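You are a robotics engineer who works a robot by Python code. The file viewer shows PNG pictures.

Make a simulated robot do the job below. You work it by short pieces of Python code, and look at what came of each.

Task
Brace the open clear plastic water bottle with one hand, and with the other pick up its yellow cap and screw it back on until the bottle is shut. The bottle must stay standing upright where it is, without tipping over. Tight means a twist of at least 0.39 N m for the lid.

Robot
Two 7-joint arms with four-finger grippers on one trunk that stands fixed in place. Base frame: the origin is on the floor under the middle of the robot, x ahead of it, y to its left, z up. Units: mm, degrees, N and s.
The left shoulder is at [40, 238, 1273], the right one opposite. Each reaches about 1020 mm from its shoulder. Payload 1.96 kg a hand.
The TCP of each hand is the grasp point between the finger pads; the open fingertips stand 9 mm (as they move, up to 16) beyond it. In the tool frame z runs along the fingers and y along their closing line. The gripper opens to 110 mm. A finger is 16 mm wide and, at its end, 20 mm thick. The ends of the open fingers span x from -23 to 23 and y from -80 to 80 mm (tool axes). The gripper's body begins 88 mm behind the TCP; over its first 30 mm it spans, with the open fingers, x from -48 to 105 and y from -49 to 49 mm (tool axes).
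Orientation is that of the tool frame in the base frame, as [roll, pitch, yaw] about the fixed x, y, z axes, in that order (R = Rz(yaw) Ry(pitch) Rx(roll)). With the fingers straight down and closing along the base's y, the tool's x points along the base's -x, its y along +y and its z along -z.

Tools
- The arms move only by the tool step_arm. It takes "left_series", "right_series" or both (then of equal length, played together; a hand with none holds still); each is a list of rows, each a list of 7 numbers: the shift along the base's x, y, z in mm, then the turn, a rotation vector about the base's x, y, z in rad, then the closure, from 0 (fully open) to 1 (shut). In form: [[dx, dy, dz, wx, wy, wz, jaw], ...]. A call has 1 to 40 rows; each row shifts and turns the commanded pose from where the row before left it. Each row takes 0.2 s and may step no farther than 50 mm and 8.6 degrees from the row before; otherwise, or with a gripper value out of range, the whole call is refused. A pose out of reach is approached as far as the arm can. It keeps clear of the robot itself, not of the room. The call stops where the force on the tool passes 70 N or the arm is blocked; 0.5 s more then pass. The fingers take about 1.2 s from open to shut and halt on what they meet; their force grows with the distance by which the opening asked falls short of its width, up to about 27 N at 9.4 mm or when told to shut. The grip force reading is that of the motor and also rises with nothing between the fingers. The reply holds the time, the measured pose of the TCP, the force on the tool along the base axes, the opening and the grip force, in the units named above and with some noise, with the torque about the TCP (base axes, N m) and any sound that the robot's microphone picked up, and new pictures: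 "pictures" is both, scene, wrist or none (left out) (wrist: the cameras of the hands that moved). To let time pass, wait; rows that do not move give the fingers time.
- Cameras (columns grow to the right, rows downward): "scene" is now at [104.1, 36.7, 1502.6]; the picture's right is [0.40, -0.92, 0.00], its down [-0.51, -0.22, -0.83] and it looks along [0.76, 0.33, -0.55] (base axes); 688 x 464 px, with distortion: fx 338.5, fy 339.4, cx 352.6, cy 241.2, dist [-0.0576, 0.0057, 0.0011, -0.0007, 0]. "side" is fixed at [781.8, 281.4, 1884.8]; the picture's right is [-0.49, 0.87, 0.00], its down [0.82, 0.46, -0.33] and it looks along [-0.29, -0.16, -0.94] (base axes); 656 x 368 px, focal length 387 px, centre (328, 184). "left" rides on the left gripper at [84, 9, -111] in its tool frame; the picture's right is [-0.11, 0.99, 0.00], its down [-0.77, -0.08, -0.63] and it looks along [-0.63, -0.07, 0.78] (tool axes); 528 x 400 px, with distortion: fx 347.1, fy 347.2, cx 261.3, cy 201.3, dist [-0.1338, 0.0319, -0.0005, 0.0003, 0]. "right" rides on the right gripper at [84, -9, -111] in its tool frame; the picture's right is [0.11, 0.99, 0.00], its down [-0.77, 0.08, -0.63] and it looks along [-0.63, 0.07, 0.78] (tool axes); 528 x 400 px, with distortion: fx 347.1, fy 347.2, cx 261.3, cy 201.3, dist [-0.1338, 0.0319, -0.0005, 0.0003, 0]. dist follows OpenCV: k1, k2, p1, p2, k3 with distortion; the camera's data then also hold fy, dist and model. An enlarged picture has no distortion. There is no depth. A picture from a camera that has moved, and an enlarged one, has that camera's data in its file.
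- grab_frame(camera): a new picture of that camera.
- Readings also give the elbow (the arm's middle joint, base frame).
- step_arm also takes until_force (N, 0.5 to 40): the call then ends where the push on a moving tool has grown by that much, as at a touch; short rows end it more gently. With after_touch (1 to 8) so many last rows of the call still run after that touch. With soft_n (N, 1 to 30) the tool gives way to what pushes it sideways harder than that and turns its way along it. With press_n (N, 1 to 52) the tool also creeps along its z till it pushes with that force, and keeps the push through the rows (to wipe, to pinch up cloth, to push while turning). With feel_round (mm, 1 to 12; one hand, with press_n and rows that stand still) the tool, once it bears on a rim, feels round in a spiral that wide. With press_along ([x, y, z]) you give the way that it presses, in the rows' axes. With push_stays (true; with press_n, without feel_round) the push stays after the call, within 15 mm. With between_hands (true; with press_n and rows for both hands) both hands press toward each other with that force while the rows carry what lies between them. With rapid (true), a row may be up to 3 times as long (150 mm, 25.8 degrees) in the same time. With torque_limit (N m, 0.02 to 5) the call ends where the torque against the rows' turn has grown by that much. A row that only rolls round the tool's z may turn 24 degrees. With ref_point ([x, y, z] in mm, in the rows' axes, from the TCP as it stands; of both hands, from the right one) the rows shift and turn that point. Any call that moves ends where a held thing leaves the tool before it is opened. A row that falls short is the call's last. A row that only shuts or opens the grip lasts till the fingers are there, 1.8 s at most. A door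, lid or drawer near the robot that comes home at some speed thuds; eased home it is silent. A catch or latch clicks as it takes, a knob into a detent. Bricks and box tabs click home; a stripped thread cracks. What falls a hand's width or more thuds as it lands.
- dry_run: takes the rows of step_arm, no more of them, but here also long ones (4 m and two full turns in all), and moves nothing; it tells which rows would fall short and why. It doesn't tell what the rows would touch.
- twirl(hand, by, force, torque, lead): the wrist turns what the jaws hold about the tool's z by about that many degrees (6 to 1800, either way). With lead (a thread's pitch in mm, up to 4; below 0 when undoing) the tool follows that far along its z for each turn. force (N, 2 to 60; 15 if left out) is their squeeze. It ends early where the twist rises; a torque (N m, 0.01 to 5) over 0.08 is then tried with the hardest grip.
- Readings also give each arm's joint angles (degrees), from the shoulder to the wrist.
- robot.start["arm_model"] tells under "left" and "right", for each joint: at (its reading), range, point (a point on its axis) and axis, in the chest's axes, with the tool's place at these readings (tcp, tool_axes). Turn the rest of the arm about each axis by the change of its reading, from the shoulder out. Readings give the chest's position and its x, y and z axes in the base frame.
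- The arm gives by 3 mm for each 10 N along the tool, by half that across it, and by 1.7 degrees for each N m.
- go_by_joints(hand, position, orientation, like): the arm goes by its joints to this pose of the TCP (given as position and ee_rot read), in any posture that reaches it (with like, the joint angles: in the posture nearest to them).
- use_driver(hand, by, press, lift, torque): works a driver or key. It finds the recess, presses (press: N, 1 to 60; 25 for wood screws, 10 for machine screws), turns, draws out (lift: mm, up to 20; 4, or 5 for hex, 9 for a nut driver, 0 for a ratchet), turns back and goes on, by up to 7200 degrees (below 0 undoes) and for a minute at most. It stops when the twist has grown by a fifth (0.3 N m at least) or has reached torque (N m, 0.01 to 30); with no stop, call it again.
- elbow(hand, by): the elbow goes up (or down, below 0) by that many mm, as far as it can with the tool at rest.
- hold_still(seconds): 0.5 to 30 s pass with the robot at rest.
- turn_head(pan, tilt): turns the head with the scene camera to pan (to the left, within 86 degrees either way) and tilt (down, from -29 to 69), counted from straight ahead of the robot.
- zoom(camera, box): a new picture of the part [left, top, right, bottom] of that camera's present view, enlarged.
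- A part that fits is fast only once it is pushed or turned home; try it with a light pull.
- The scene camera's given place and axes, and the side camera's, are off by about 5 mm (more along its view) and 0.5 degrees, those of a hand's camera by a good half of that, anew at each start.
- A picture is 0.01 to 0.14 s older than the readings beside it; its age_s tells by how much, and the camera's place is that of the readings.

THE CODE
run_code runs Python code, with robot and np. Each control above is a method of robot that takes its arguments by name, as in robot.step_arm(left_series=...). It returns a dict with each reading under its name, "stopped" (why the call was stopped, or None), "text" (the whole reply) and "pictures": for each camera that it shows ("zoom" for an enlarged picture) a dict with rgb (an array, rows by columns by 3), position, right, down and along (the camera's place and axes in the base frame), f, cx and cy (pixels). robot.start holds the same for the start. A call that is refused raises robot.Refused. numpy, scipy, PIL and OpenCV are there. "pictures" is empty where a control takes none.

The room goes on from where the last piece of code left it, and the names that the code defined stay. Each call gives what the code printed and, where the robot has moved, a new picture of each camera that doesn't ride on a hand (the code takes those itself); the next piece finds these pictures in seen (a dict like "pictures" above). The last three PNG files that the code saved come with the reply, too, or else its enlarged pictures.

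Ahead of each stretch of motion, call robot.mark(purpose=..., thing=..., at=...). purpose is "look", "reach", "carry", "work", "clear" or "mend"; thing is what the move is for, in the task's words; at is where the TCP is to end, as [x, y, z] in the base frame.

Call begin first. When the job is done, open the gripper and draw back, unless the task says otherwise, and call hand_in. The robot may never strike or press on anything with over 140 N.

Request:
begin()

```text
The code runs in /workdir/runs/start0.
time_s: 0.0
left_position: [544.0, 486.8, 1345.7]
left_ee_rot: [-180.0, -0.1, -161.3]
left_ft_force: [1.1, 0.0, 0.0]
left_moment: [0.0, 0.01, -0.03]
left_gripper_width: 110.1
left_finger_force: 0.0
left_joint angles: [112.3, -11.6, 76.4, 82.9, 14.4, 141.2, 66.2]
left_elbow: [445.0, 180.9, 1448.2]
right_position: [365.9, -0.4, 1293.1]
right_ee_rot: [179.9, -0.1, -161.4]
right_ft_force: [-0.4, -0.4, -0.4]
right_moment: [0.01, 0.01, 0.05]
right_gripper_width: 110.0
right_finger_force: 0.0
right_joint angles: [111.9, 15.9, -72.1, 117.2, -103.3, 124.5, -134.6]
right_elbow: [438.2, -328.9, 1445.0]
chest position: [0.2, 0.8, 1273.3]
chest axes: [[1.0, 0.0, 0.0], [0.0, 1.0, 0.0], [0.0, 0.0, 1.0]]
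head pan, tilt: [23.6, 33.5]
at 0 s; pictures: scene, side
```

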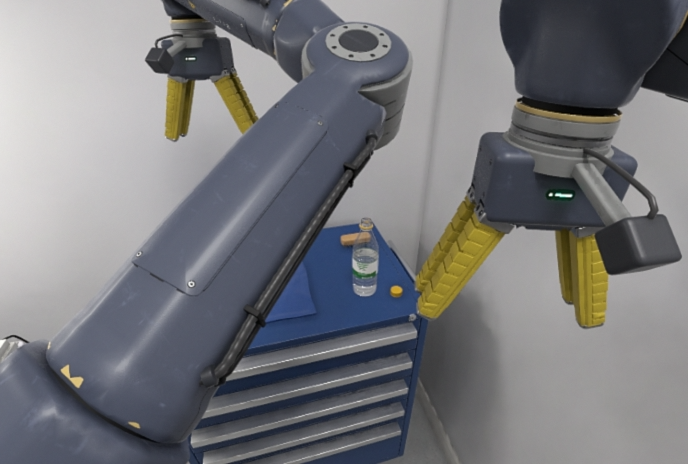

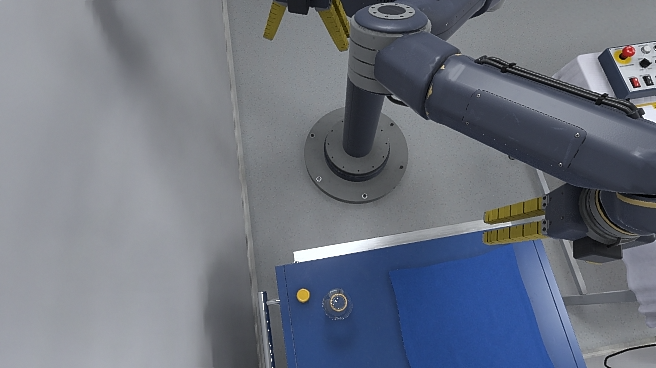

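```python
import pprint
s=robot.start
print(s.keys())
pprint.pprint(s['arm_model'])
for k,v in s['pictures'].items():
    print(k,{a:b for a,b in v.items() if a!='rgb'})
z1=robot.zoom(camera='scene',box=[320,205,430,315])
z2=robot.zoom(camera='side',box=[280,265,370,335])
for z in (z1,z2):
    print({a:b for a,b in z['pictures']['zoom'].items() if a!='rgb'}, z['pictures']['zoom']['rgb'].shape)
```

```text
dict_keys(['stopped', 'text', 'time_s', 'left_position', 'left_ee_rot', 'left_ft_force', 'left_moment', 'left_gripper_width', 'left_finger_force', 'left_joint angles', 'left_elbow', 'right_position', 'right_ee_rot', 'right_ft_force', 'right_moment', 'right_gripper_width', 'right_finger_force', 'right_joint angles', 'right_elbow', 'chest position', 'chest axes', 'head pan, tilt', 'pictures', 'arm_model'])
{'left': {'at': [112.32, -11.56, 76.45, 82.87, 14.42, 141.25, 66.24],
          'axis': [[0.0, -1.0, 0.0],
                   [-0.3797, 0.0, 0.9251],
                   [-0.9063, 0.2004, -0.372],
                   [-0.4126, -0.2296, 0.8815],
                   [-0.2031, -0.9202, -0.3347],
                   [-0.6391, -0.5844, 0.5],
                   [-0.0001, -0.0001, 1.0]],
          'point': [[40.0, 161.1, 0.0],
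                    [40.0, 238.3, 0.0],
                    [160.3, 211.7, 49.4],
                    [444.1, 181.1, 174.2],
                    [495.8, 271.8, 222.1],
                    [543.2, 486.7, 300.2],
                    [543.2, 486.7, 245.2]],
          'range': [[-66.0, 170.0],
                    [-23.0, 147.0],
                    [-147.0, 147.0],
                    [2.0, 144.0],
                    [-164.0, 164.0],
                    [-164.0, 164.0],
                    [-172.0, 172.0]],
          'slides': [False, False, False, False, False, False, False],
          'tcp': [543.3, 486.7, 72.4],
          'tool_axes': [[-0.9474, -0.3202, -0.0002],
                        [-0.3202, 0.9474, 0.0001],
                        [0.0001, 0.0001, -1.0]]},
 'right': {'at': [111.9, 15.86, -72.05, 117.2, -103.33, 124.47, -134.56],
           'axis': [[0.0, -1.0, 0.0],
                    [0.373, 0.0, -0.9278],
                    [0.8925, -0.2732, 0.3588],
                    [-0.433, -0.2964, 0.8513],
                    [-0.2957, 0.9388, 0.1765],
                    [-0.7789, 0.381, -0.4981],
                    [-0.0018, 0.0019, -1.0]],
           'point': [[40.0, -161.1, 0.0],
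                     [40.0, -238.3, 0.0],
                     [158.5, -274.6, 47.6],
                     [439.1, -328.9, 171.5],
                     [434.8, -220.0, 207.2],
                     [365.7, -0.7, 248.4],
                     [365.6, -0.6, 193.4]],
           'range': [[-66.0, 170.0],
                     [-23.0, 147.0],
                     [-147.0, 147.0],
                     [2.0, 144.0],
                     [-164.0, 164.0],
                     [-164.0, 164.0],
                     [-172.0, 172.0]],
           'slides': [False, False, False, False, False, False, False],
           'tcp': [365.3, -0.2, 20.6],
           'tool_axes': [[-0.9482, -0.3177, 0.0011],
                         [-0.3177, 0.9482, 0.0024],
                         [-0.0018, 0.0019, -1.0]]}}
scene {'position': array([ 104.1,   36.7, 1502.6]), 'right': array([ 0.4001, -0.9165,  0.    ]), 'down': array([-0.5056, -0.2207, -0.8341]), 'along': array([ 0.7644,  0.3337, -0.5517]), 'f': 338.5, 'cx': 352.6, 'cy': 241.2, 'fy': 339.4, 'dist': array([-0.0576,  0.0057,  0.0011, -0.0007,  0.    ]), 'model': 'radial', 'age_s': 0.027}
right {'position': array([ 289.7,  -36. , 1405.4]), 'right': array([-0.4164,  0.9091,  0.0031]), 'down': array([0.7076, 0.322 , 0.6289]), 'along': array([ 0.5708,  0.2641, -0.7774]), 'f': 347.1, 'cx': 261.3, 'cy': 201.3, 'fy': 347.2, 'dist': array([-0.1338,  0.0319, -0.0005,  0.0003,  0.    ]), 'model': 'radial', 'age_s': 0.042}
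left {'position': array([ 461.1,  469.9, 1458. ]), 'right': array([-2.162e-01,  9.764e-01, -3.000e-04]), 'down': array([0.7587, 0.1683, 0.6294]), 'along': array([ 0.6145,  0.1359, -0.777 ]), 'f': 347.1, 'cx': 261.3, 'cy': 201.3, 'fy': 347.2, 'dist': array([-0.1338,  0.0319, -0.0005,  0.0003,  0.    ]), 'model': 'radial', 'age_s': 0.038}
side {'position': array([ 781.8,  281.4, 1884.8]), 'right': array([-0.4904,  0.8715,  0.    ]), 'down': array([ 0.8222,  0.4626, -0.3316]), 'along': array([-0.289 , -0.1626, -0.9434]), 'f': 386.9, 'cx': 328.0, 'cy': 184.0, 'age_s': 0.049}
{'position': array([ 104.1,   36.7, 1502.6]), 'right': array([ 0.4001, -0.9165,  0.    ]), 'down': array([-0.5056, -0.2207, -0.8341]), 'along': array([ 0.7644,  0.3337, -0.5517]), 'f': 1407.8, 'cx': 249.9, 'cy': 150.9, 'age_s': 0.027} (459, 688, 3)
{'position': array([ 781.8,  281.4, 1884.8]), 'right': array([-0.4904,  0.8715,  0.    ]), 'down': array([ 0.8222,  0.4626, -0.3316]), 'along': array([-0.289 , -0.1626, -0.9434]), 'f': 2034.2, 'cx': 343.8, 'cy': -425.8, 'age_s': 0.049} (368, 656, 3)
at 0 s; pictures: 002_zoom.png, 003_zoom.png
```

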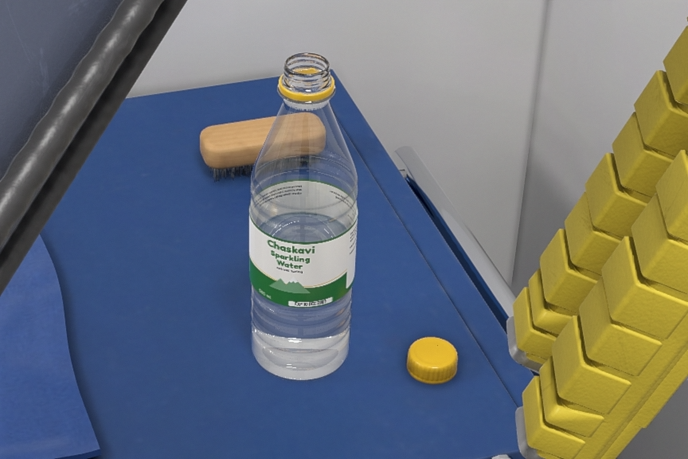

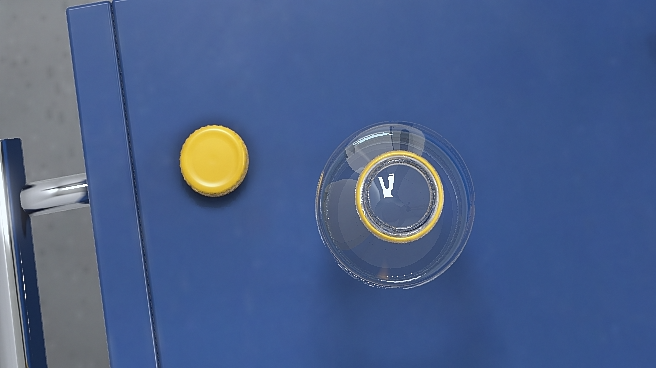

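```python
import cv2
from PIL import Image
from scipy.spatial.transform import Rotation as Rot
def ray(p,u,v):
    if 'dist' in p and p['dist'] is not None:
        K=np.array([[p['f'],0,p['cx']],[0,p.get('fy',p['f']),p['cy']],[0,0,1]])
        x,y=cv2.undistortPoints(np.array([[[u,v]]],float),K,np.array(p['dist'],float))[0,0]
    else:
        x,y=(u-p['cx'])/p['f'],(v-p['cy'])/p['f']
    d=np.array(p['right'])*x+np.array(p['down'])*y+np.array(p['along'])
    return np.array(p['position'],float),d/np.linalg.norm(d)
def proj(p,X):
    d=np.array(X,float)-p['position']
    c=np.array([d@p['right'],d@p['down'],d@p['along']])
    if 'dist' in p and p['dist'] is not None:
        K=np.array([[p['f'],0,p['cx']],[0,p.get('fy',p['f']),p['cy']],[0,0,1]])
        return cv2.projectPoints(c.reshape(1,1,3),np.zeros(3),np.zeros(3),K,np.array(p['dist'],float))[0][0,0]
    return np.array([p['cx']+p['f']*c[0]/c[2],p['cy']+p['f']*c[1]/c[2]])
def tri(*rs):
    A=np.zeros((3,3));b=np.zeros(3)
    for o,d in rs:
        M=np.eye(3)-np.outer(d,d);A+=M;b+=M@o
    X=np.linalg.solve(A,b)
    return X,[round(float(np.linalg.norm(np.cross(X-o,d))),1) for o,d in rs]
def atz(r,z):
    o,d=r;return o+d*(z-o[2])/d[2]
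np.set_printoptions(precision=1,suppress=True)
A=z1['pictures']['zoom'];B=z2['pictures']['zoom']
print('mouth',tri(ray(A,307,65),ray(B,401,196)))
print('cap top',tri(ray(A,432.5,352),ray(B,215,162)))
print('base',tri(ray(A,300,347),ray(B,391,205)))
for k in ('left','right'):
    Image.fromarray(robot.grab_frame(camera=k)['pictures'][k]['rgb']).save(k+'.png')
```

```text
mouth (array([ 744. ,  282.6, 1107.4]), [1.4, 1.4])
cap top (array([763.1, 200.7, 907.8]), [1.7, 1.7])
base (array([739.7, 281. , 902.7]), [1.5, 1.5])
at 0 s; pictures: left.png, right.png
```

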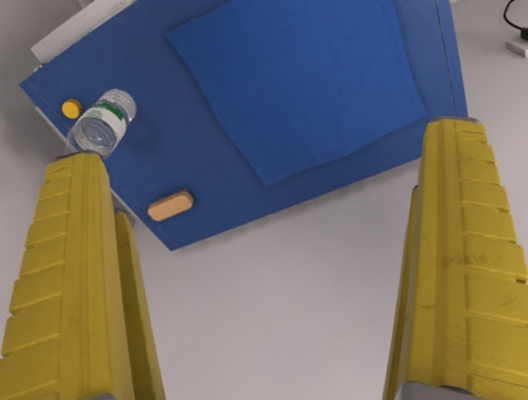

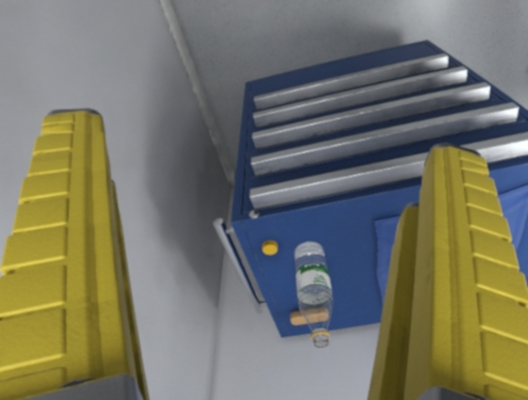

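```python
z3=robot.zoom(camera='right',box=[240,230,360,355]);C=z3['pictures']['zoom']
z4=robot.zoom(camera='left',box=[45,80,155,165]);D=z4['pictures']['zoom']
print(C['rgb'].shape,D['rgb'].shape)
```

```text
(399, 528, 3) (399, 528, 3)
at 0 s; pictures: 006_zoom.png, 007_zoom.png
```

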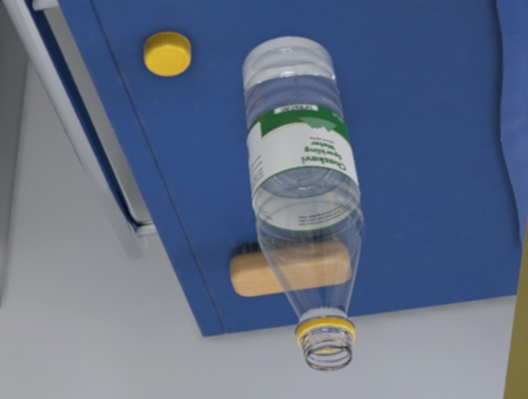

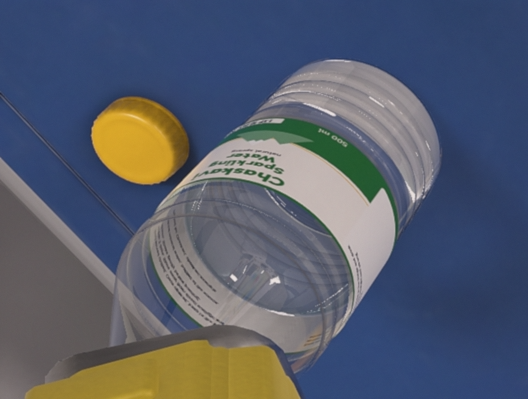

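```python
print('mouth',tri(ray(A,307,65),ray(B,401,196),ray(C,329,358)))
print('cap top',tri(ray(A,432.5,352),ray(B,215,162),ray(C,167.5,59.5),ray(D,133.5,146)))
print('cap top hands',tri(ray(C,167.5,59.5),ray(D,133.5,146)))
m=tri(ray(A,307,65),ray(B,401,196),ray(C,329,358))[0]
c=tri(ray(A,432.5,352),ray(B,215,162),ray(C,167.5,59.5),ray(D,133.5,146))[0]
def depth(p,X): return (np.array(X)-p['position'])@p['along']
print('cap d',69*depth(B,c)/B['f'],51*depth(A,c)/A['f'],47*depth(C,c)/C['f'])
print('bottle d',108*depth(A,[742,282,990])/A['f'],159*depth(B,[742,282,1010])/B['f'])
print('ring d',57*depth(A,[742,282,1095])/A['f'],88*depth(B,[742,282,1095])/B['f'])
S=robot.start['pictures']
for nm,uv in [('corner',(276,266)),('c2',(540,223)),('cloth',(390,272)),('cloth2',(409,366))]:
    print(nm,atz(ray(S['side'],*uv),893))
for nm,uv in [('brush',(170,206)),('far corner',(171,250)),('near corner',(20,85)),('cloth',(267,185))]:
    print(nm,atz(ray(S['left'],*uv),893 if nm!='brush' else 925))
for z in range(890,1120,20):
    print(z,proj(A,[m[0],m[1],z]),proj(C,[m[0],m[1],z]),proj(D,[m[0],m[1],z]))
# wall
for uv in [(222,0),(252,280)]:
    print('wall',atz(ray(S['side'],*uv),60))
```

```text
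mouth (array([ 743.5,  283.1, 1110.6]), [3.3, 0.8, 2.8])
cap top (array([762.5, 200.2, 911.6]), [2.5, 2.5, 1.6, 3.5])
cap top hands (array([761.4, 199.8, 914.6]), [2.3, 2.3])
cap d 31.779705915911013 32.02063546062172 31.80417168088602
bottle d 65.382177383151 65.39861500344114
ring d 32.161810292655204 32.726463710549595
corner [734.  103.6 893. ]
c2 [299.7 648.5 893. ]
cloth [606.  361.5 893. ]
cloth2 [777.4 495.6 893. ]
brush [934.4 385.9 925. ]
far corner [1101.4  389.9  893. ]
near corner [743.4  97.9 893. ]
cloth [864.1 570.8 893. ]
890 [296.4 357.4] [282.7  54.2] [377.3 116.8]
910 [297.  333.7] [285.8  75.5] [360.8 137.3]
930 [297.6 309.5] [289.   97.7] [343.4 158.9]
950 [298.2 284.7] [292.4 120.9] [325.  181.8]
970 [298.8 259.3] [295.9 145.2] [305.5 206.1]
990 [299.4 233.2] [299.7 170.6] [284.8 231.8]
1010 [300.1 206.4] [303.5 197.2] [262.8 259.1]
1030 [300.7 178.9] [307.6 225.2] [239.4 288.2]
1050 [301.4 150.6] [311.9 254.5] [214.5 319.3]
1070 [302.1 121.6] [316.4 285.4] [187.8 352.5]
1090 [302.8  91.8] [321.2 317.8] [159.2 388. ]
1110 [303.6  61.2] [326.2 352.1] [128.5 426.2]
wall [ -485.5 -1161.7    60. ]
wall [ 802.  -108.2   60. ]
at 0 s; pictures: none, as the robot has not moved
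```

```python
z5=robot.zoom(camera='scene',box=[400,60,688,340]);E=z5['pictures']['zoom']
z6=robot.zoom(camera='side',box=[470,165,656,275]);F=z6['pictures']['zoom']
z7=robot.zoom(camera='scene',box=[120,0,300,150]);G=z7['pictures']['zoom']
for uv in [(227,0),(257,290)]:
    print('wall',atz(ray(S['side'],*uv),0))
```

```text
wall [ -542.4 -1182.2     0. ]
wall [829.6 -75.4   0. ]
at 0 s; pictures: 008_zoom.png, 009_zoom.png, 010_zoom.png
```

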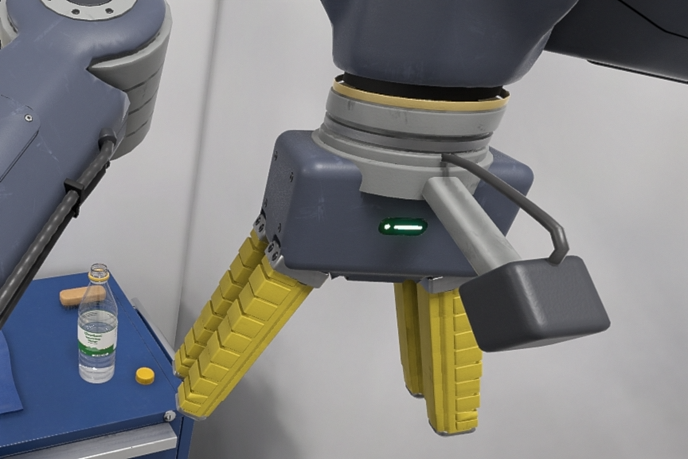

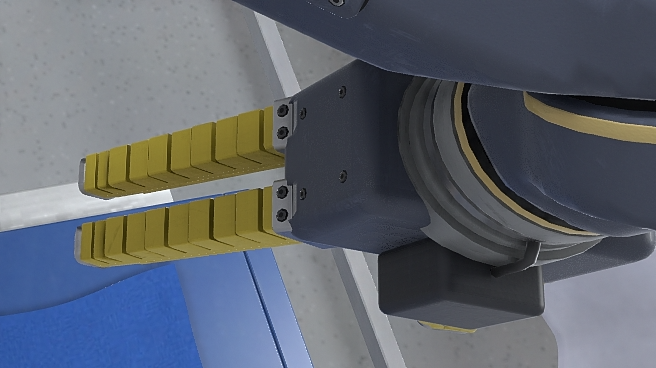

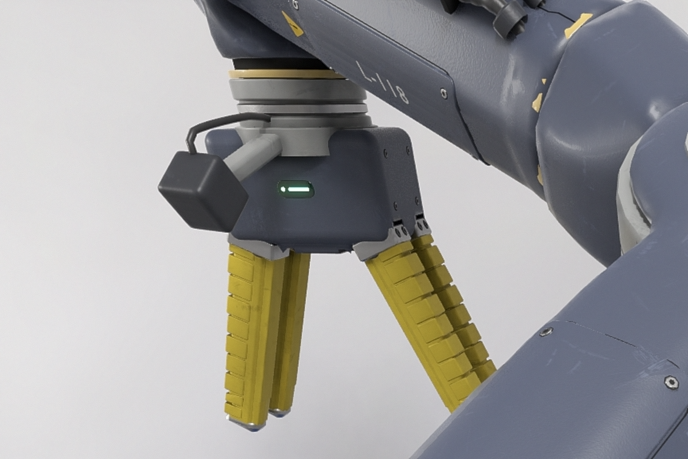

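```python
AM=robot.start['arm_model'];CH=np.array([0.2,0.8,1273.3])
def fk(h,q):
    m=AM[h];R=np.eye(3);t=np.zeros(3);pts=[];axs=[]
    for i in range(7):
        a=np.array(m['axis'][i],float);a/=np.linalg.norm(a);p=np.array(m['point'][i],float)
        pts.append(R@p+t+CH);axs.append(R@a)
        Ri=Rot.from_rotvec(a*np.radians(q[i]-m['at'][i])).as_matrix()
        t=R@(p-Ri@p)+t;R=R@Ri
    return R@np.array(m['tcp'])+t+CH,R@np.array(m['tool_axes']).T,np.array(pts),np.array(axs)
def RE(e): return Rot.from_euler('xyz',e,degrees=True).as_matrix()
def pose(r,h): return np.array(r[h+'_position'],float),RE(r[h+'_ee_rot'])
st=robot.start
def overlay(p,P,R,name,scale=1.5):
    im=cv2.resize(np.ascontiguousarray(p['rgb']),None,fx=scale,fy=scale,interpolation=cv2.INTER_CUBIC)
    def pl(L,c):
        uv=np.array([proj(p,P+R@np.array(x,float)) for x in L])*scale
        cv2.polylines(im,[np.round(uv).astype(np.int32)],True,c,1,cv2.LINE_AA)
    for z in (-88,-118):
        pl([(-48,-49,z),(-48,49,z),(28,49,z),(28,-49,z)],(255,0,0))
    pl([(-23,-80,9),(-23,80,9),(23,80,9),(23,-80,9)],(0,255,0))
    pl([(-23,-55,0),(-23,55,0),(23,55,0),(23,-55,0)],(0,255,255))
    for z in (-150,-180,-210):
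        pl([(45*np.cos(a),45*np.sin(a),z) for a in np.linspace(0,6.28,40)],(255,0,255))
    Image.fromarray(im).save(name)
overlay(E,*pose(st,'right'),'o1.png');overlay(F,*pose(st,'left'),'o2.png');overlay(G,*pose(st,'left'),'o3.png')
PL,RL=pose(st,'left');PR,RR=pose(st,'right')
RLg=RE([180,0,-167])
r=robot.dry_run(left_series=[list(np.array([763,195,1150])-PL)+list(Rot.from_matrix(RLg@RL.T).as_rotvec())+[0.5],[0,0,-237,0,0,0,0.5]])
print(r)
```

```text
{'stopped': None, 'text': 'every row is in reach', 'every row is in reach': '', 'pictures': {}}
at 0 s; pictures: scene, side, o1.png, o2.png, o3.png
```

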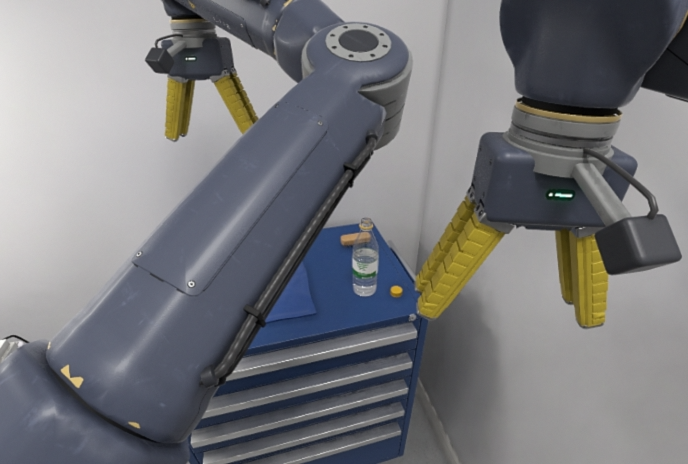

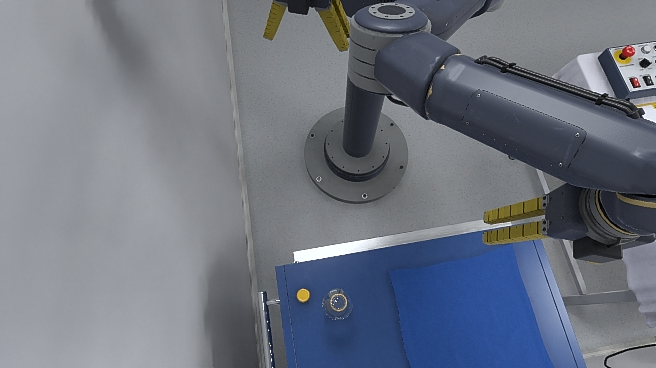

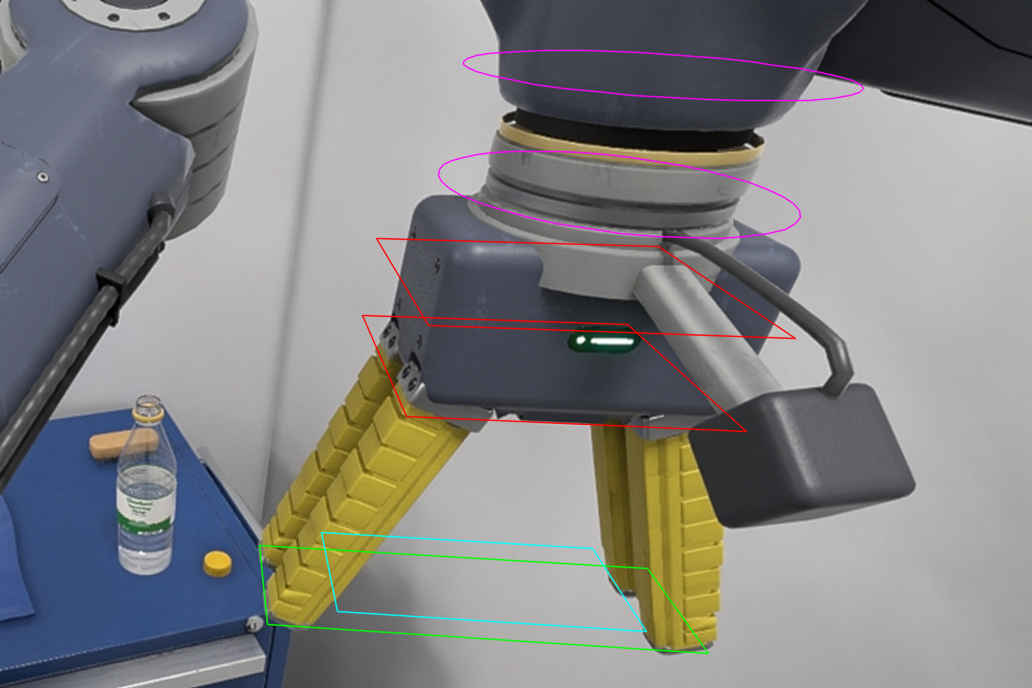

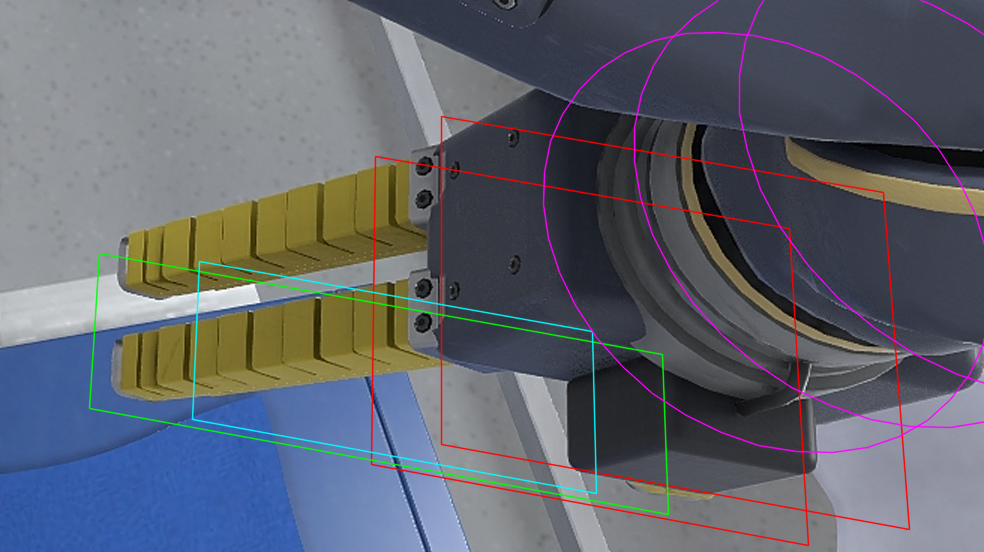

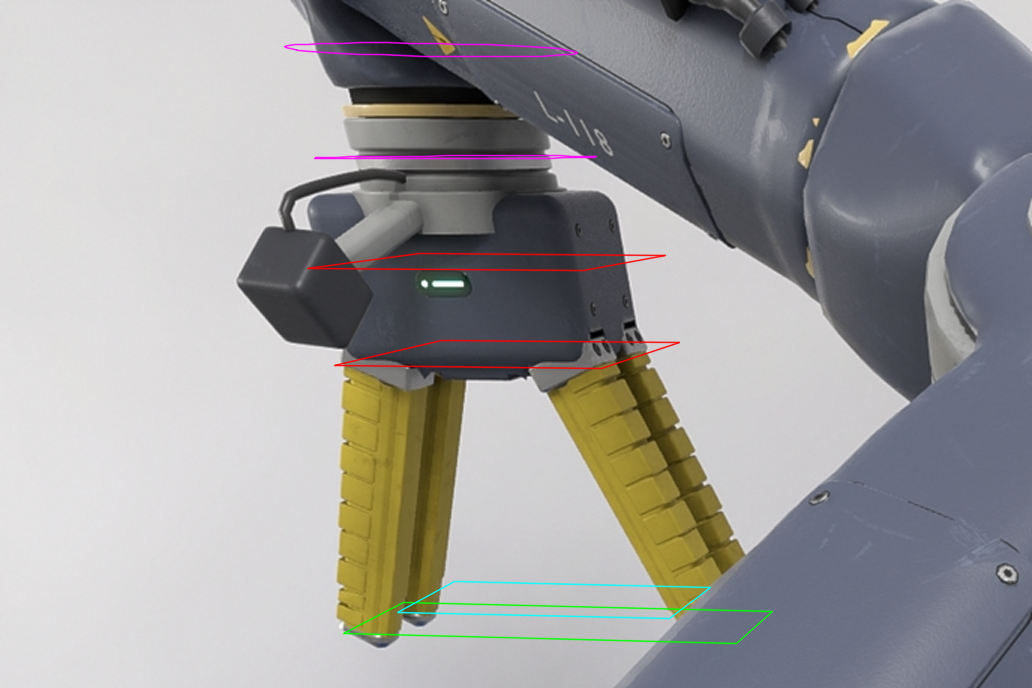

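```python
def ik_step(h,q,P,R,it=30):
    q=np.array(q,float);rg=np.array(AM[h]['range'])
    for _ in range(it):
        p,Rc,pts,axs=fk(h,q)
        e=np.r_[(P-p)/300,Rot.from_matrix(R@Rc.T).as_rotvec()]
        if np.linalg.norm(e)<1e-4:break
        J=np.array([np.r_[np.cross(axs[i],p-pts[i])/300,axs[i]] for i in range(7)]).T
        dq=J.T@np.linalg.solve(J@J.T+1e-4*np.eye(6),e)
        q=np.clip(q+np.degrees(dq)*min(1,0.3/np.abs(dq).max()),rg[:,0],rg[:,1])
    return q,np.linalg.norm(e)
def wall(p): return (p[0]-829.6)*-0.628+(p[1]+75.4)*0.778
def Rside(hd,pitch=0,roll=0):
    h=np.radians(hd);t=np.radians(pitch)
    z=np.array([np.cos(h)*np.cos(t),np.sin(h)*np.cos(t),-np.sin(t)]);y=np.array([np.sin(h),-np.cos(h),0]);x=np.cross(y,z)
    return np.c_[x,y,z]@Rot.from_euler('z',roll,degrees=True).as_matrix()
def ease(n):
    s=np.arange(1,n+1)/n
    return s-np.sin(2*np.pi*s)/(2*np.pi)*0.6
def sim(h,q,poses,every=3):
    out=[]
    for i,(P,R) in enumerate(poses):
        q,e=ik_step(h,q,P,R);pts=fk(h,q)[2];out.append((q,pts))
        if i%every==every-1 or i==len(poses)-1: print(i,P.round(),q.round(),'elb',pts[3].round(),'wr',pts[5].round(),'wall',round(wall(pts[3])),round(e,3))
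    return out
qL=st['left_joint angles'];qR=st['right_joint angles']
n=30
Lp=[(PL+(np.array([763,195,1150])-PL)*s,RE([180,0,-161.3-5.7*s])) for s in ease(15)]+[(np.array([763,195,1150-237*s]),RLg) for s in ease(9)]+[(np.array([763,195,913+237*s]),RLg) for s in ease(6)]+[(np.array([763-20*s,195+88*s,1150-35*s]),RLg) for s in ease(6)]
oL=sim('left',qL,Lp)
BOT=np.array([743,283,985.])
for hd in (13,25):
  for sg in (1,-1):
    print(hd,sg)
    Rg=Rside(hd);W0=PR-228*RR[:,2];W1=BOT-(228+170)*Rg[:,2]
    Rp=[]
    for s in ease(n):
        R=Rside(18.6+(hd-18.6)*s,90*(1-s),sg*180*(1-s));Rp.append((W0+(W1-W0)*s+228*R[:,2],R))
    Rp+=[(BOT-170*(1-s)*Rg[:,2],Rg) for s in ease(6)]
    oR=sim('right',qR,Rp)
```

```text
2 [ 568.  455. 1324.] [109. -15.  76.  83.  17. 143.  68.] elb [ 449.  157. 1424.] wr [ 568.  455. 1552.] wall 420 0.0
5 [ 619.  386. 1278.] [102. -20.  74.  82.  22. 146.  74.] elb [ 454.  114. 1374.] wr [ 619.  386. 1506.] wall 383 0.0
8 [ 688.  295. 1217.] [ 92. -23.  65.  73.  30. 155.  81.] elb [ 459.   94. 1302.] wr [ 686.  310. 1445.] wall 365 0.054
11 [ 739.  227. 1171.] [ 84. -23.  52.  62.  40. 164.  88.] elb [ 458.   93. 1250.] wr [ 739.  227. 1399.] wall 364 0.0
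14 [ 763.  195. 1150.] [ 81. -20.  43.  54.  51. 164.  98.] elb [ 462.  107. 1233.] wr [ 763.  195. 1378.] wall 373 0.0
17 [ 763.  195. 1091.] [ 74. -18.  34.  56.  62. 163. 101.] elb [ 457.  119. 1179.] wr [ 763.  195. 1318.] wall 385 0.0
20 [763. 195. 972.] [ 61. -11.  17.  56.  96. 150. 123.] elb [ 437.  162. 1091.] wr [ 763.  195. 1200.] wall 431 0.0
23 [763. 195. 913.] [ 58. -12.  20.  52. 105. 136. 134.] elb [ 427.  160. 1070.] wr [ 763.  195. 1141.] wall 436 0.0
26 [ 763.  195. 1032.] [ 66. -13.  20.  57.  78. 164. 108.] elb [ 449.  151. 1124.] wr [ 763.  195. 1259.] wall 416 0.0
29 [ 763.  195. 1150.] [ 81. -20.  43.  54.  51. 164.  98.] elb [ 462.  107. 1233.] wr [ 763.  195. 1378.] wall 373 0.0
32 [ 753.  239. 1132.] [ 79. -19.  46.  59.  51. 161.  93.] elb [ 463.  117. 1218.] wr [ 753.  239. 1360.] wall 380 0.0
35 [ 743.  283. 1115.] [ 78. -17.  48.  63.  51. 159.  90.] elb [ 465.  133. 1203.] wr [ 743.  283. 1343.] wall 391 0.0
13 1
2 [ 381.   13. 1270.] [ 111.   15.  -74.  119. -107.  121. -140.] elb [ 444. -323. 1436.] wr [ 366.    8. 1497.] wall 50 0.0
5 [ 402.   33. 1238.] [ 110.   14.  -78.  120. -113.  115. -147.] elb [ 450. -312. 1426.] wr [ 365.   20. 1462.] wall 54 0.0
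8 [ 434.   62. 1193.] [ 108.   11.  -86.  122. -123.  107. -158.] elb [ 457. -292. 1415.] wr [ 364.   40. 1409.] wall 65 0.0
11 [ 475.  100. 1141.] [ 108.    7.  -97.  122. -138.   98. -170.] elb [ 462. -256. 1410.] wr [ 363.   66. 1337.] wall 90 0.0
14 [ 516.  140. 1092.] [ 116.   -4. -117.  119. -150.   83. -172.] elb [ 442. -174. 1451.] wr [ 361.   96. 1253.] wall 167 0.0
17 [ 548.  177. 1052.] [ 122.  -22. -135.  113. -162.   78. -172.] elb [ 393.  -49. 1464.] wr [ 359.  127. 1169.] wall 295 0.0
20 [ 567.  206. 1024.] [ 121.  -23. -147.  108. -164.   87. -172.] elb [ 399.  -48. 1454.] wr [ 420.   90. 1138.] wall 292 0.653
23 [ 575.  225. 1005.] [ 116.  -23. -147.  102. -164.   98. -172.] elb [ 412.  -48. 1423.] wr [ 439.  108. 1117.] wall 283 1.095
26 [577. 237. 993.] [ 110.  -23. -147.   95. -164.  110. -172.] elb [ 427.  -48. 1381.] wr [ 459.  127. 1086.] wall 274 1.462
29 [577. 245. 985.] [  97.  -23. -147.   78. -164.  128. -172.] elb [ 441.  -48. 1292.] wr [ 499.  158. 1022.] wall 265 1.929
32 [660. 264. 985.] [  54.  -23. -147.    2. -135.  164. -172.] elb [ 346.  -48. 1013.] wr [615.  76. 837.] wall 325 3.434
35 [743. 283. 985.] [  90.  -23. -147.   60. -164.   83.  127.] elb [ 440.  -48. 1246.] wr [ 567.  171. 1011.] wall 266 0.817
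13 -1
2 [ 381.   13. 1270.] [ 110.   15.  -73.  119. -109.  122. -125.] elb [ 447. -321. 1431.] wr [ 366.    8. 1497.] wall 50 0.0
5 [ 402.   33. 1238.] [ 107.   13.  -76.  120. -117.  120. -110.] elb [ 457. -308. 1409.] wr [ 365.   20. 1462.] wall 53 0.0
8 [ 434.   62. 1193.] [ 102.   11.  -79.  122. -132.  118.  -88.] elb [ 470. -287. 1373.] wr [ 364.   40. 1409.] wall 62 0.0
11 [ 475.  100. 1141.] [  96.    7.  -85.  122. -153.  118.  -61.] elb [ 481. -258. 1321.] wr [ 363.   66. 1337.] wall 77 0.0
14 [ 516.  140. 1092.] [ 100.    1. -102.  119. -164.  104.  -15.] elb [ 478. -215. 1343.] wr [ 361.   96. 1253.] wall 112 0.001
17 [ 548.  177. 1052.] [ 118.  -19. -132.  113. -164.   83.   57.] elb [ 413.  -71. 1447.] wr [ 359.  127. 1169.] wall 265 0.015
20 [ 567.  206. 1024.] [ 116.  -23. -143.  107. -164.   91.   94.] elb [ 410.  -46. 1428.] wr [ 401.  112. 1121.] wall 286 0.464
23 [ 575.  225. 1005.] [ 111.  -23. -147.  103. -164.  103.  114.] elb [ 423.  -48. 1392.] wr [ 419.  105. 1083.] wall 277 0.787
26 [577. 237. 993.] [ 107.  -23. -147.   99. -164.  110.  125.] elb [ 431.  -48. 1363.] wr [ 424.  115. 1059.] wall 272 0.939
29 [577. 245. 985.] [ 104.  -23. -147.   96. -164.  116.  132.] elb [ 435.  -48. 1342.] wr [ 428.  123. 1042.] wall 269 1.044
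32 [660. 264. 985.] [  99.  -23. -147.   80. -164.  100.  130.] elb [ 440.  -48. 1305.] wr [ 493.  154. 1031.] wall 266 0.899
35 [743. 283. 985.] [  90.  -23. -147.   60. -164.   83.  127.] elb [ 440.  -48. 1246.] wr [ 567.  171. 1011.] wall 266 0.817
25 1
2 [ 382.    9. 1270.] [ 111.   16.  -75.  119. -107.  121. -141.] elb [ 443. -326. 1436.] wr [ 367.    4. 1497.] wall 47 0.0
5 [ 405.   25. 1238.] [ 109.   15.  -78.  121. -113.  115. -149.] elb [ 449. -321. 1425.] wr [ 368.   12. 1462.] wall 48 0.0
8 [ 439.   49. 1193.] [ 108.   14.  -85.  123. -123.  106. -161.] elb [ 456. -311. 1411.] wr [ 370.   23. 1409.] wall 52 0.0
11 [ 481.   81. 1141.] [ 110.   10.  -99.  124. -136.   92. -172.] elb [ 457. -285. 1417.] wr [ 372.   39. 1337.] wall 70 0.0
14 [ 524.  117. 1092.] [ 117.    0. -120.  122. -152.   75. -172.] elb [ 441. -209. 1462.] wr [ 375.   57. 1253.] wall 140 0.0
17 [ 557.  151. 1052.] [ 128.  -23. -144.  118. -164.   68. -156.] elb [ 373.  -47. 1496.] wr [ 378.   72. 1172.] wall 309 0.189
20 [ 577.  177. 1024.] [ 121.  -23. -147.  114. -164.   85. -172.] elb [ 397.  -48. 1458.] wr [ 393.   73. 1135.] wall 293 0.628
23 [ 585.  195. 1005.] [ 117.  -23. -147.  109. -164.   97. -172.] elb [ 408.  -48. 1433.] wr [ 408.   88. 1116.] wall 286 1.062
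26 [588. 205. 993.] [ 112.  -23. -147.  103. -164.  107. -172.] elb [ 421.  -48. 1400.] wr [ 424.  106. 1091.] wall 278 1.395
29 [589. 211. 985.] [ 106.  -23. -147.   94. -164.  117. -172.] elb [ 433.  -48. 1354.] wr [ 446.  128. 1057.] wall 270 1.695
32 [666. 247. 985.] [  93.  -23. -147.   71. -164.  113. -172.] elb [ 441.  -48. 1267.] wr [ 522.  166. 1008.] wall 265 1.887
35 [743. 283. 985.] [  50.  -23. -121.    2. -130.  147. -172.] elb [ 334.  -38. 1007.] wr [590.  80. 808.] wall 340 3.328
25 -1
2 [ 382.    9. 1270.] [ 110.   15.  -73.  119. -109.  122. -125.] elb [ 446. -325. 1430.] wr [ 367.    4. 1497.] wall 47 0.0
5 [ 405.   25. 1238.] [ 107.   15.  -76.  121. -117.  120. -112.] elb [ 456. -317. 1407.] wr [ 368.   12. 1462.] wall 47 0.0
8 [ 439.   49. 1193.] [ 102.   13.  -79.  123. -131.  117.  -91.] elb [ 468. -305. 1369.] wr [ 370.   23. 1409.] wall 48 0.0
11 [ 481.   81. 1141.] [  94.   11.  -84.  124. -152.  116.  -66.] elb [ 479. -288. 1311.] wr [ 372.   39. 1337.] wall 55 0.0
14 [ 524.  117. 1092.] [  98.    7. -102.  122. -164.   99.  -19.] elb [ 479. -262. 1331.] wr [ 374.   57. 1253.] wall 75 0.006
17 [ 557.  151. 1052.] [ 126.  -22. -143.  118. -164.   70.   76.] elb [ 383.  -56. 1488.] wr [ 375.   75. 1169.] wall 295 0.176
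20 [ 577.  177. 1024.] [ 121.  -23. -147.  114. -164.   85.  109.] elb [ 399.  -48. 1453.] wr [ 391.   73. 1130.] wall 292 0.596
23 [ 585.  195. 1005.] [ 115.  -23. -147.  110. -164.   97.  128.] elb [ 414.  -48. 1418.] wr [ 396.   85. 1100.] wall 282 0.842
26 [588. 205. 993.] [ 111.  -23. -147.  107. -164.  105.  140.] elb [ 424.  -48. 1391.] wr [ 399.   95. 1078.] wall 276 0.995
29 [589. 211. 985.] [ 108.  -23. -147.  105. -164.  110.  147.] elb [ 429.  -48. 1372.] wr [ 402.  102. 1062.] wall 273 1.096
32 [666. 247. 985.] [ 103.  -23. -147.   88. -164.   94.  144.] elb [ 437.  -48. 1334.] wr [ 471.  142. 1048.] wall 268 0.98
35 [743. 283. 985.] [  94.  -23. -147.   66. -164.   77.  142.] elb [ 441.  -48. 1272.] wr [ 549.  169. 1026.] wall 265 0.92
at 0 s; pictures: none, as the robot has not moved
```

```python
from scipy.optimize import least_squares
def swivel(h,q):
    pts=fk(h,q)[2];S_,E_,W_=pts[1],pts[3],pts[5]
    a=(W_-S_)/np.linalg.norm(W_-S_);u=np.array([0,0,1.])-a*a[2];u/=np.linalg.norm(u);v=np.cross(a,u) # v: to the right
    e=E_-S_;return np.degrees(np.arctan2(e@v,e@u))
def allik(h,P,R,n=150,seed=0):
    rg=np.array(AM[h]['range']);rs=np.random.RandomState(seed);out=[]
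    for _ in range(n):
        q,e=ik_step(h,rs.uniform(rg[:,0],rg[:,1]),P,R,it=60)
        if e<1e-3: out.append(q)
    return out
def show(h,sols,b=20):
    seen_=set()
    for q in sorted(sols,key=lambda q:(q[5]>0,swivel(h,q))):
        k=(q[5]>0,int(swivel(h,q)//b),q[1]>90)
        if k in seen_:continue
        seen_.add(k);pts=fk(h,q)[2]
        print(round(swivel(h,q)),q.round(),'elb',pts[3].round(),'wall',round(wall(pts[3])))
print(swivel('left',qL),swivel('right',qR))
import time;t=time.time()
for hd in (13,35):
    print('right hd',hd);show('right',allik('right',BOT,Rside(hd),80),30)
print('left neck');show('left',allik('left',np.array([743,283,1115.]),RLg,80),30)
print('left cap');show('left',allik('left',np.array([763,195,913.]),RLg,80),30)
print(time.time()-t)
```

```text
91.39837062813133 89.07332815901418
right hd 13
70 [  75.  -21. -123.   54.   14.  -81.  -34.] elb [ 426.  -54. 1154.] wall 270
92 [  67.  -17. -105.   54.   -1.  -77.  -48.] elb [ 416.  -75. 1103.] wall 260
141 [ 47. -19. -66.  54. -38. -59. -76.] elb [ 348.  -66. 1004.] wall 310
63 [  78.  -23. -128.   54.  153.   81.  103.] elb [ 426.  -44. 1169.] wall 278
109 [ 60. -16. -92.  54. 126.  72.  82.] elb [ 400.  -81. 1065.] wall 266
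148 [ 44. -20. -61.  54. 108.  55.  71.] elb [335. -59. 994.] wall 323
154 [ 42. -21. -56.  54. 105.  52.  70.] elb [324. -51. 987.] wall 337
right hd 35
-179 [  32.  -23.  -29.   62.   -4.  -13. -170.] elb [280. -51. 950.] wall 364
37 [  88.  -21. -147.   62.    3.  -67.   -8.] elb [ 446.  -62. 1232.] wall 252
73 [  76.  -10. -118.   62.  -15.  -57.  -35.] elb [ 454. -131. 1153.] wall 193
118 [ 56.  -7. -81.  62. -33. -38. -72.] elb [ 403. -153. 1032.] wall 208
131 [ 50.  -8. -70.  62. -36. -32. -84.] elb [ 380. -143. 1004.] wall 229
152 [  42.  -13.  -53.   62.  -36.  -23. -108.] elb [ 338. -115.  969.] wall 278
55 [  83.  -15. -133.   62.  140.   63.  125.] elb [ 455. -101. 1196.] wall 215
99 [ 64.  -7. -97.  62. 129.  47. 100.] elb [ 432. -154. 1081.] wall 188
138 [ 47.  -9. -64.  62. 128.  29.  74.] elb [ 367. -136.  991.] wall 244
160 [ 39. -15. -46.  62. 138.  19.  49.] elb [321. -98. 959.] wall 302
left neck
-132 [  76.   23.  -43.   63.  131. -164.  113.] elb [ 450.  392. 1197.] wall 603
-118 [  82.   27.  -59.   63.  126. -143.   99.] elb [ 445.  417. 1233.] wall 625
59 [110. -20. 123.  63. -91. -93.   6.] elb [ 447.  116. 1402.] wall 389
107 [  87.  -22.   72.   63.  -32. -131.   22.] elb [ 461.  100. 1264.] wall 367
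123 [  80.  -19.   54.   63.   -4. -149.   39.] elb [ 464.  121. 1220.] wall 382
-132 [ 76.  23. -44.  63. 164. 163. 146.] elb [ 449.  394. 1199.] wall 604
-112 [  85.   29.  -65.   63. -157.  137.  172.] elb [ 443.  425. 1249.] wall 632
-58 [ 111.   26. -126.   63.  -88.   92. -167.] elb [ 428.  411. 1403.] wall 630
34 [118. -12. 147.  63.  15.  79. 146.] elb [ 438.  166. 1455.] wall 434
60 [109. -20. 121.  63.  34.  93. 130.] elb [ 447.  114. 1399.] wall 388
112 [ 85. -22.  66.  63.  53. 137. 104.] elb [ 462.  105. 1250.] wall 371
132 [ 77. -16.  45.  63.  49. 164.  86.] elb [ 466.  138. 1197.] wall 395
left cap
-169 [  57.    1.  -12.   52.   65. -139.   76.] elb [ 430.  242. 1062.] wall 498
-124 [  67.   15.  -55.   52.   95. -119.   81.] elb [ 446.  331. 1120.] wall 557
-104 [  74.   19.  -76.   52.  106. -106.   79.] elb [ 456.  350. 1164.] wall 566
-88 [ 81.  19. -93.  52. 116. -96.  75.] elb [ 463.  354. 1203.] wall 564
-52 [  94.   14. -130.   52.  140.  -74.   63.] elb [ 476.  324. 1282.] wall 533
123 [  66.  -22.   53.   52.  -16. -118.   32.] elb [ 433.   97. 1122.] wall 384
151 [  59.  -14.   25.   52.   20. -134.   52.] elb [ 427.  148. 1076.] wall 427
-149 [ 60.   9. -31.  52. 163. 133. 163.] elb [ 436.  288. 1079.] wall 530
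-111 [  72.   18.  -69.   52. -149.  111. -172.] elb [ 452.  346. 1148.] wall 564
-55 [  93.   15. -127.   52.  -85.   76. -158.] elb [ 475.  328. 1277.] wall 537
38 [ 98. -17. 145.  52.  27.  67. 157.] elb [ 468.  127. 1307.] wall 384
138 [ 62. -18.  38.  52.  92. 127. 132.] elb [ 429.  121. 1095.] wall 404
151 [ 59. -14.  26.  52. 101. 134. 133.] elb [ 427.  147. 1077.] wall 425
5.0671892166137695
at 0 s; pictures: none, as the robot has not moved
```

```python
def ik_sw(h,q0,P,R,sw):
    rg=np.array(AM[h]['range'])
    def f(q):
        p,Rc,_,_=fk(h,q)
        return np.r_[(P-p),300*Rot.from_matrix(R@Rc.T).as_rotvec(),0.3*(swivel(h,q)-sw)]
    r=least_squares(f,np.clip(q0,rg[:,0]+.1,rg[:,1]-.1),bounds=(rg[:,0],rg[:,1]));return r.x,r.cost
def segd(a,b,c,d):
    s=np.linspace(0,1,15)[:,None];X=a+(b-a)*s;Y=c+(d-c)*s
    return np.linalg.norm(X[:,None]-Y[None],axis=2).min()
def caps(h,q):
    p,R,pts,_=fk(h,q)
    return [(pts[1],pts[3],60),(pts[3],pts[5],55),(pts[5],p-100*R[:,2],52),(p+R@[84,0,-111],p+R@[40,0,-125],28),(p+R@[0,38,-88],p+R@[0,68,5],25),(p+R@[0,-38,-88],p+R@[0,-68,5],25)]
def armgap(ql,qr):
    return min(segd(a,b,c,d)-r1-r2 for a,b,r1 in caps('left',ql) for c,d,r2 in caps('right',qr))
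def jpath(h,q0,q1,qo,verbose=False):
    q0=np.array(q0);P0=fk(h,q0)[0];P1=fk(h,q1)[0];u=(P1-P0)/np.linalg.norm(P1-P0);dev=0;L=0;pp=P0;w=1e9;g=1e9
    for s in np.linspace(0,1,21):
        q=q0+(q1-q0)*s;p,R,pts,_=fk(h,q);dev=max(dev,np.linalg.norm(np.cross(p-P0,u)));L+=np.linalg.norm(p-pp);pp=p
        if s>0:w=min(w,wall(pts[3]))
        gg=armgap(q,qo) if h=='left' else armgap(qo,q);g=min(g,gg)
        if verbose:print(round(s,2),p.round(),R[:,2].round(1),'elb',pts[3].round(),round(wall(pts[3])),round(gg))
    return dict(dev=round(dev),L=round(L),straight=round(np.linalg.norm(P1-P0)),wall=round(w),gap=round(g))
for hd in (20,30,40,50):
    for sw in (60,75,90,105):
        Rg=Rside(hd);q,c_=ik_sw('right',[70,0,-110,100,-20,-70,-40],BOT-190*Rg[:,2],Rg,sw)
        q2=q.copy()
        for s in np.linspace(0,1,10): q2,e=ik_step('right',q2,BOT-190*(1-s)*Rg[:,2],Rg)
        print(hd,sw,q.round(),round(c_,2),jpath('right',qR,q,qL),round(wall(fk('right',q)[2][3])),q2.round())
```

```text
20 60 [  84.  -15. -133.   99.   35. -122.   -8.] 0.0 {'dev': 252, 'L': 741, 'straight': 427, 'wall': 54, 'gap': -25} 216 [  84.  -23. -139.   59.   20.  -77.  -21.]
20 75 [  76.   -9. -123.   99.   23. -118.  -22.] 0.0 {'dev': 244, 'L': 727, 'straight': 427, 'wall': 51, 'gap': -18} 183 [  82.  -21. -134.   59.   16.  -76.  -25.]
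20 90 [  68.   -4. -113.   99.   10. -111.  -38.] 0.0 {'dev': 237, 'L': 716, 'straight': 427, 'wall': 49, 'gap': -8} 167 [  76.  -17. -121.   59.    6.  -74.  -35.]
20 105 [  58.   -1. -102.   99.   -2. -103.  -53.] 0.0 {'dev': 232, 'L': 708, 'straight': 427, 'wall': 48, 'gap': 4} 169 [  69.  -14. -107.   59.   -5.  -71.  -47.]
30 60 [  85.   -6. -133.  103.   14. -107.  -17.] 0.0 {'dev': 228, 'L': 681, 'straight': 419, 'wall': 51, 'gap': 4} 150 [  86.  -20. -141.   62.    7.  -69.  -16.]
30 75 [  77.    1. -122.  103.    4. -100.  -32.] 0.0 {'dev': 218, 'L': 664, 'straight': 419, 'wall': 49, 'gap': 11} 119 [  80.  -15. -128.   62.   -1.  -66.  -27.]
30 90 [  67.    5. -111.  103.   -5.  -92.  -47.] 0.0 {'dev': 211, 'L': 653, 'straight': 419, 'wall': 45, 'gap': 22} 108 [  74.  -11. -115.   62.  -10.  -62.  -40.]
30 105 [ 57.   8. -99. 103. -13. -82. -62.] 0.0 {'dev': 206, 'L': 649, 'straight': 419, 'wall': 40, 'gap': 28} 115 [  66.   -9. -101.   62.  -19.  -56.  -52.]
40 60 [  85.    4. -132.  104.   -7.  -88.  -23.] 0.0 {'dev': 197, 'L': 616, 'straight': 418, 'wall': 49, 'gap': 33} 91 [  84.  -14. -136.   62.  -13.  -59.  -15.]
40 75 [  76.   10. -120.  104.  -14.  -79.  -38.] 0.0 {'dev': 186, 'L': 600, 'straight': 418, 'wall': 42, 'gap': 42} 67 [  78.   -9. -122.   62.  -21.  -53.  -28.]
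40 90 [  67.   14. -108.  104.  -19.  -69.  -53.] 0.0 {'dev': 179, 'L': 592, 'straight': 418, 'wall': 32, 'gap': 45} 61 [  71.   -6. -107.   62.  -28.  -46.  -42.]
40 105 [ 56.  16. -94. 104. -22. -59. -69.] 0.0 {'dev': 176, 'L': 594, 'straight': 418, 'wall': 27, 'gap': 43} 74 [ 63.  -5. -92.  62. -35. -38. -57.]
50 60 [  85.   11. -131.  101.  -28.  -69.  -23.] 0.0 {'dev': 161, 'L': 559, 'straight': 423, 'wall': 41, 'gap': 44} 49 [  81.  -10. -130.   60.  -36.  -48.  -10.]
50 75 [  76.   17. -118.  101.  -33.  -57.  -37.] 0.0 {'dev': 150, 'L': 544, 'straight': 423, 'wall': 24, 'gap': 51} 31 [  75.   -6. -115.   60.  -45.  -39.  -22.]
50 90 [  66.   20. -103.  101.  -35.  -46.  -53.] 0.0 {'dev': 145, 'L': 540, 'straight': 423, 'wall': 16, 'gap': 56} 31 [ 67.  -3. -99.  60. -53. -28. -37.]
50 105 [ 55.  21. -88. 101. -33. -35. -71.] 0.0 {'dev': 147, 'L': 548, 'straight': 423, 'wall': 15, 'gap': 53} 49 [ 56.  -4. -78.  60. -57. -15. -61.]
at 0 s; pictures: none, as the robot has not moved
```

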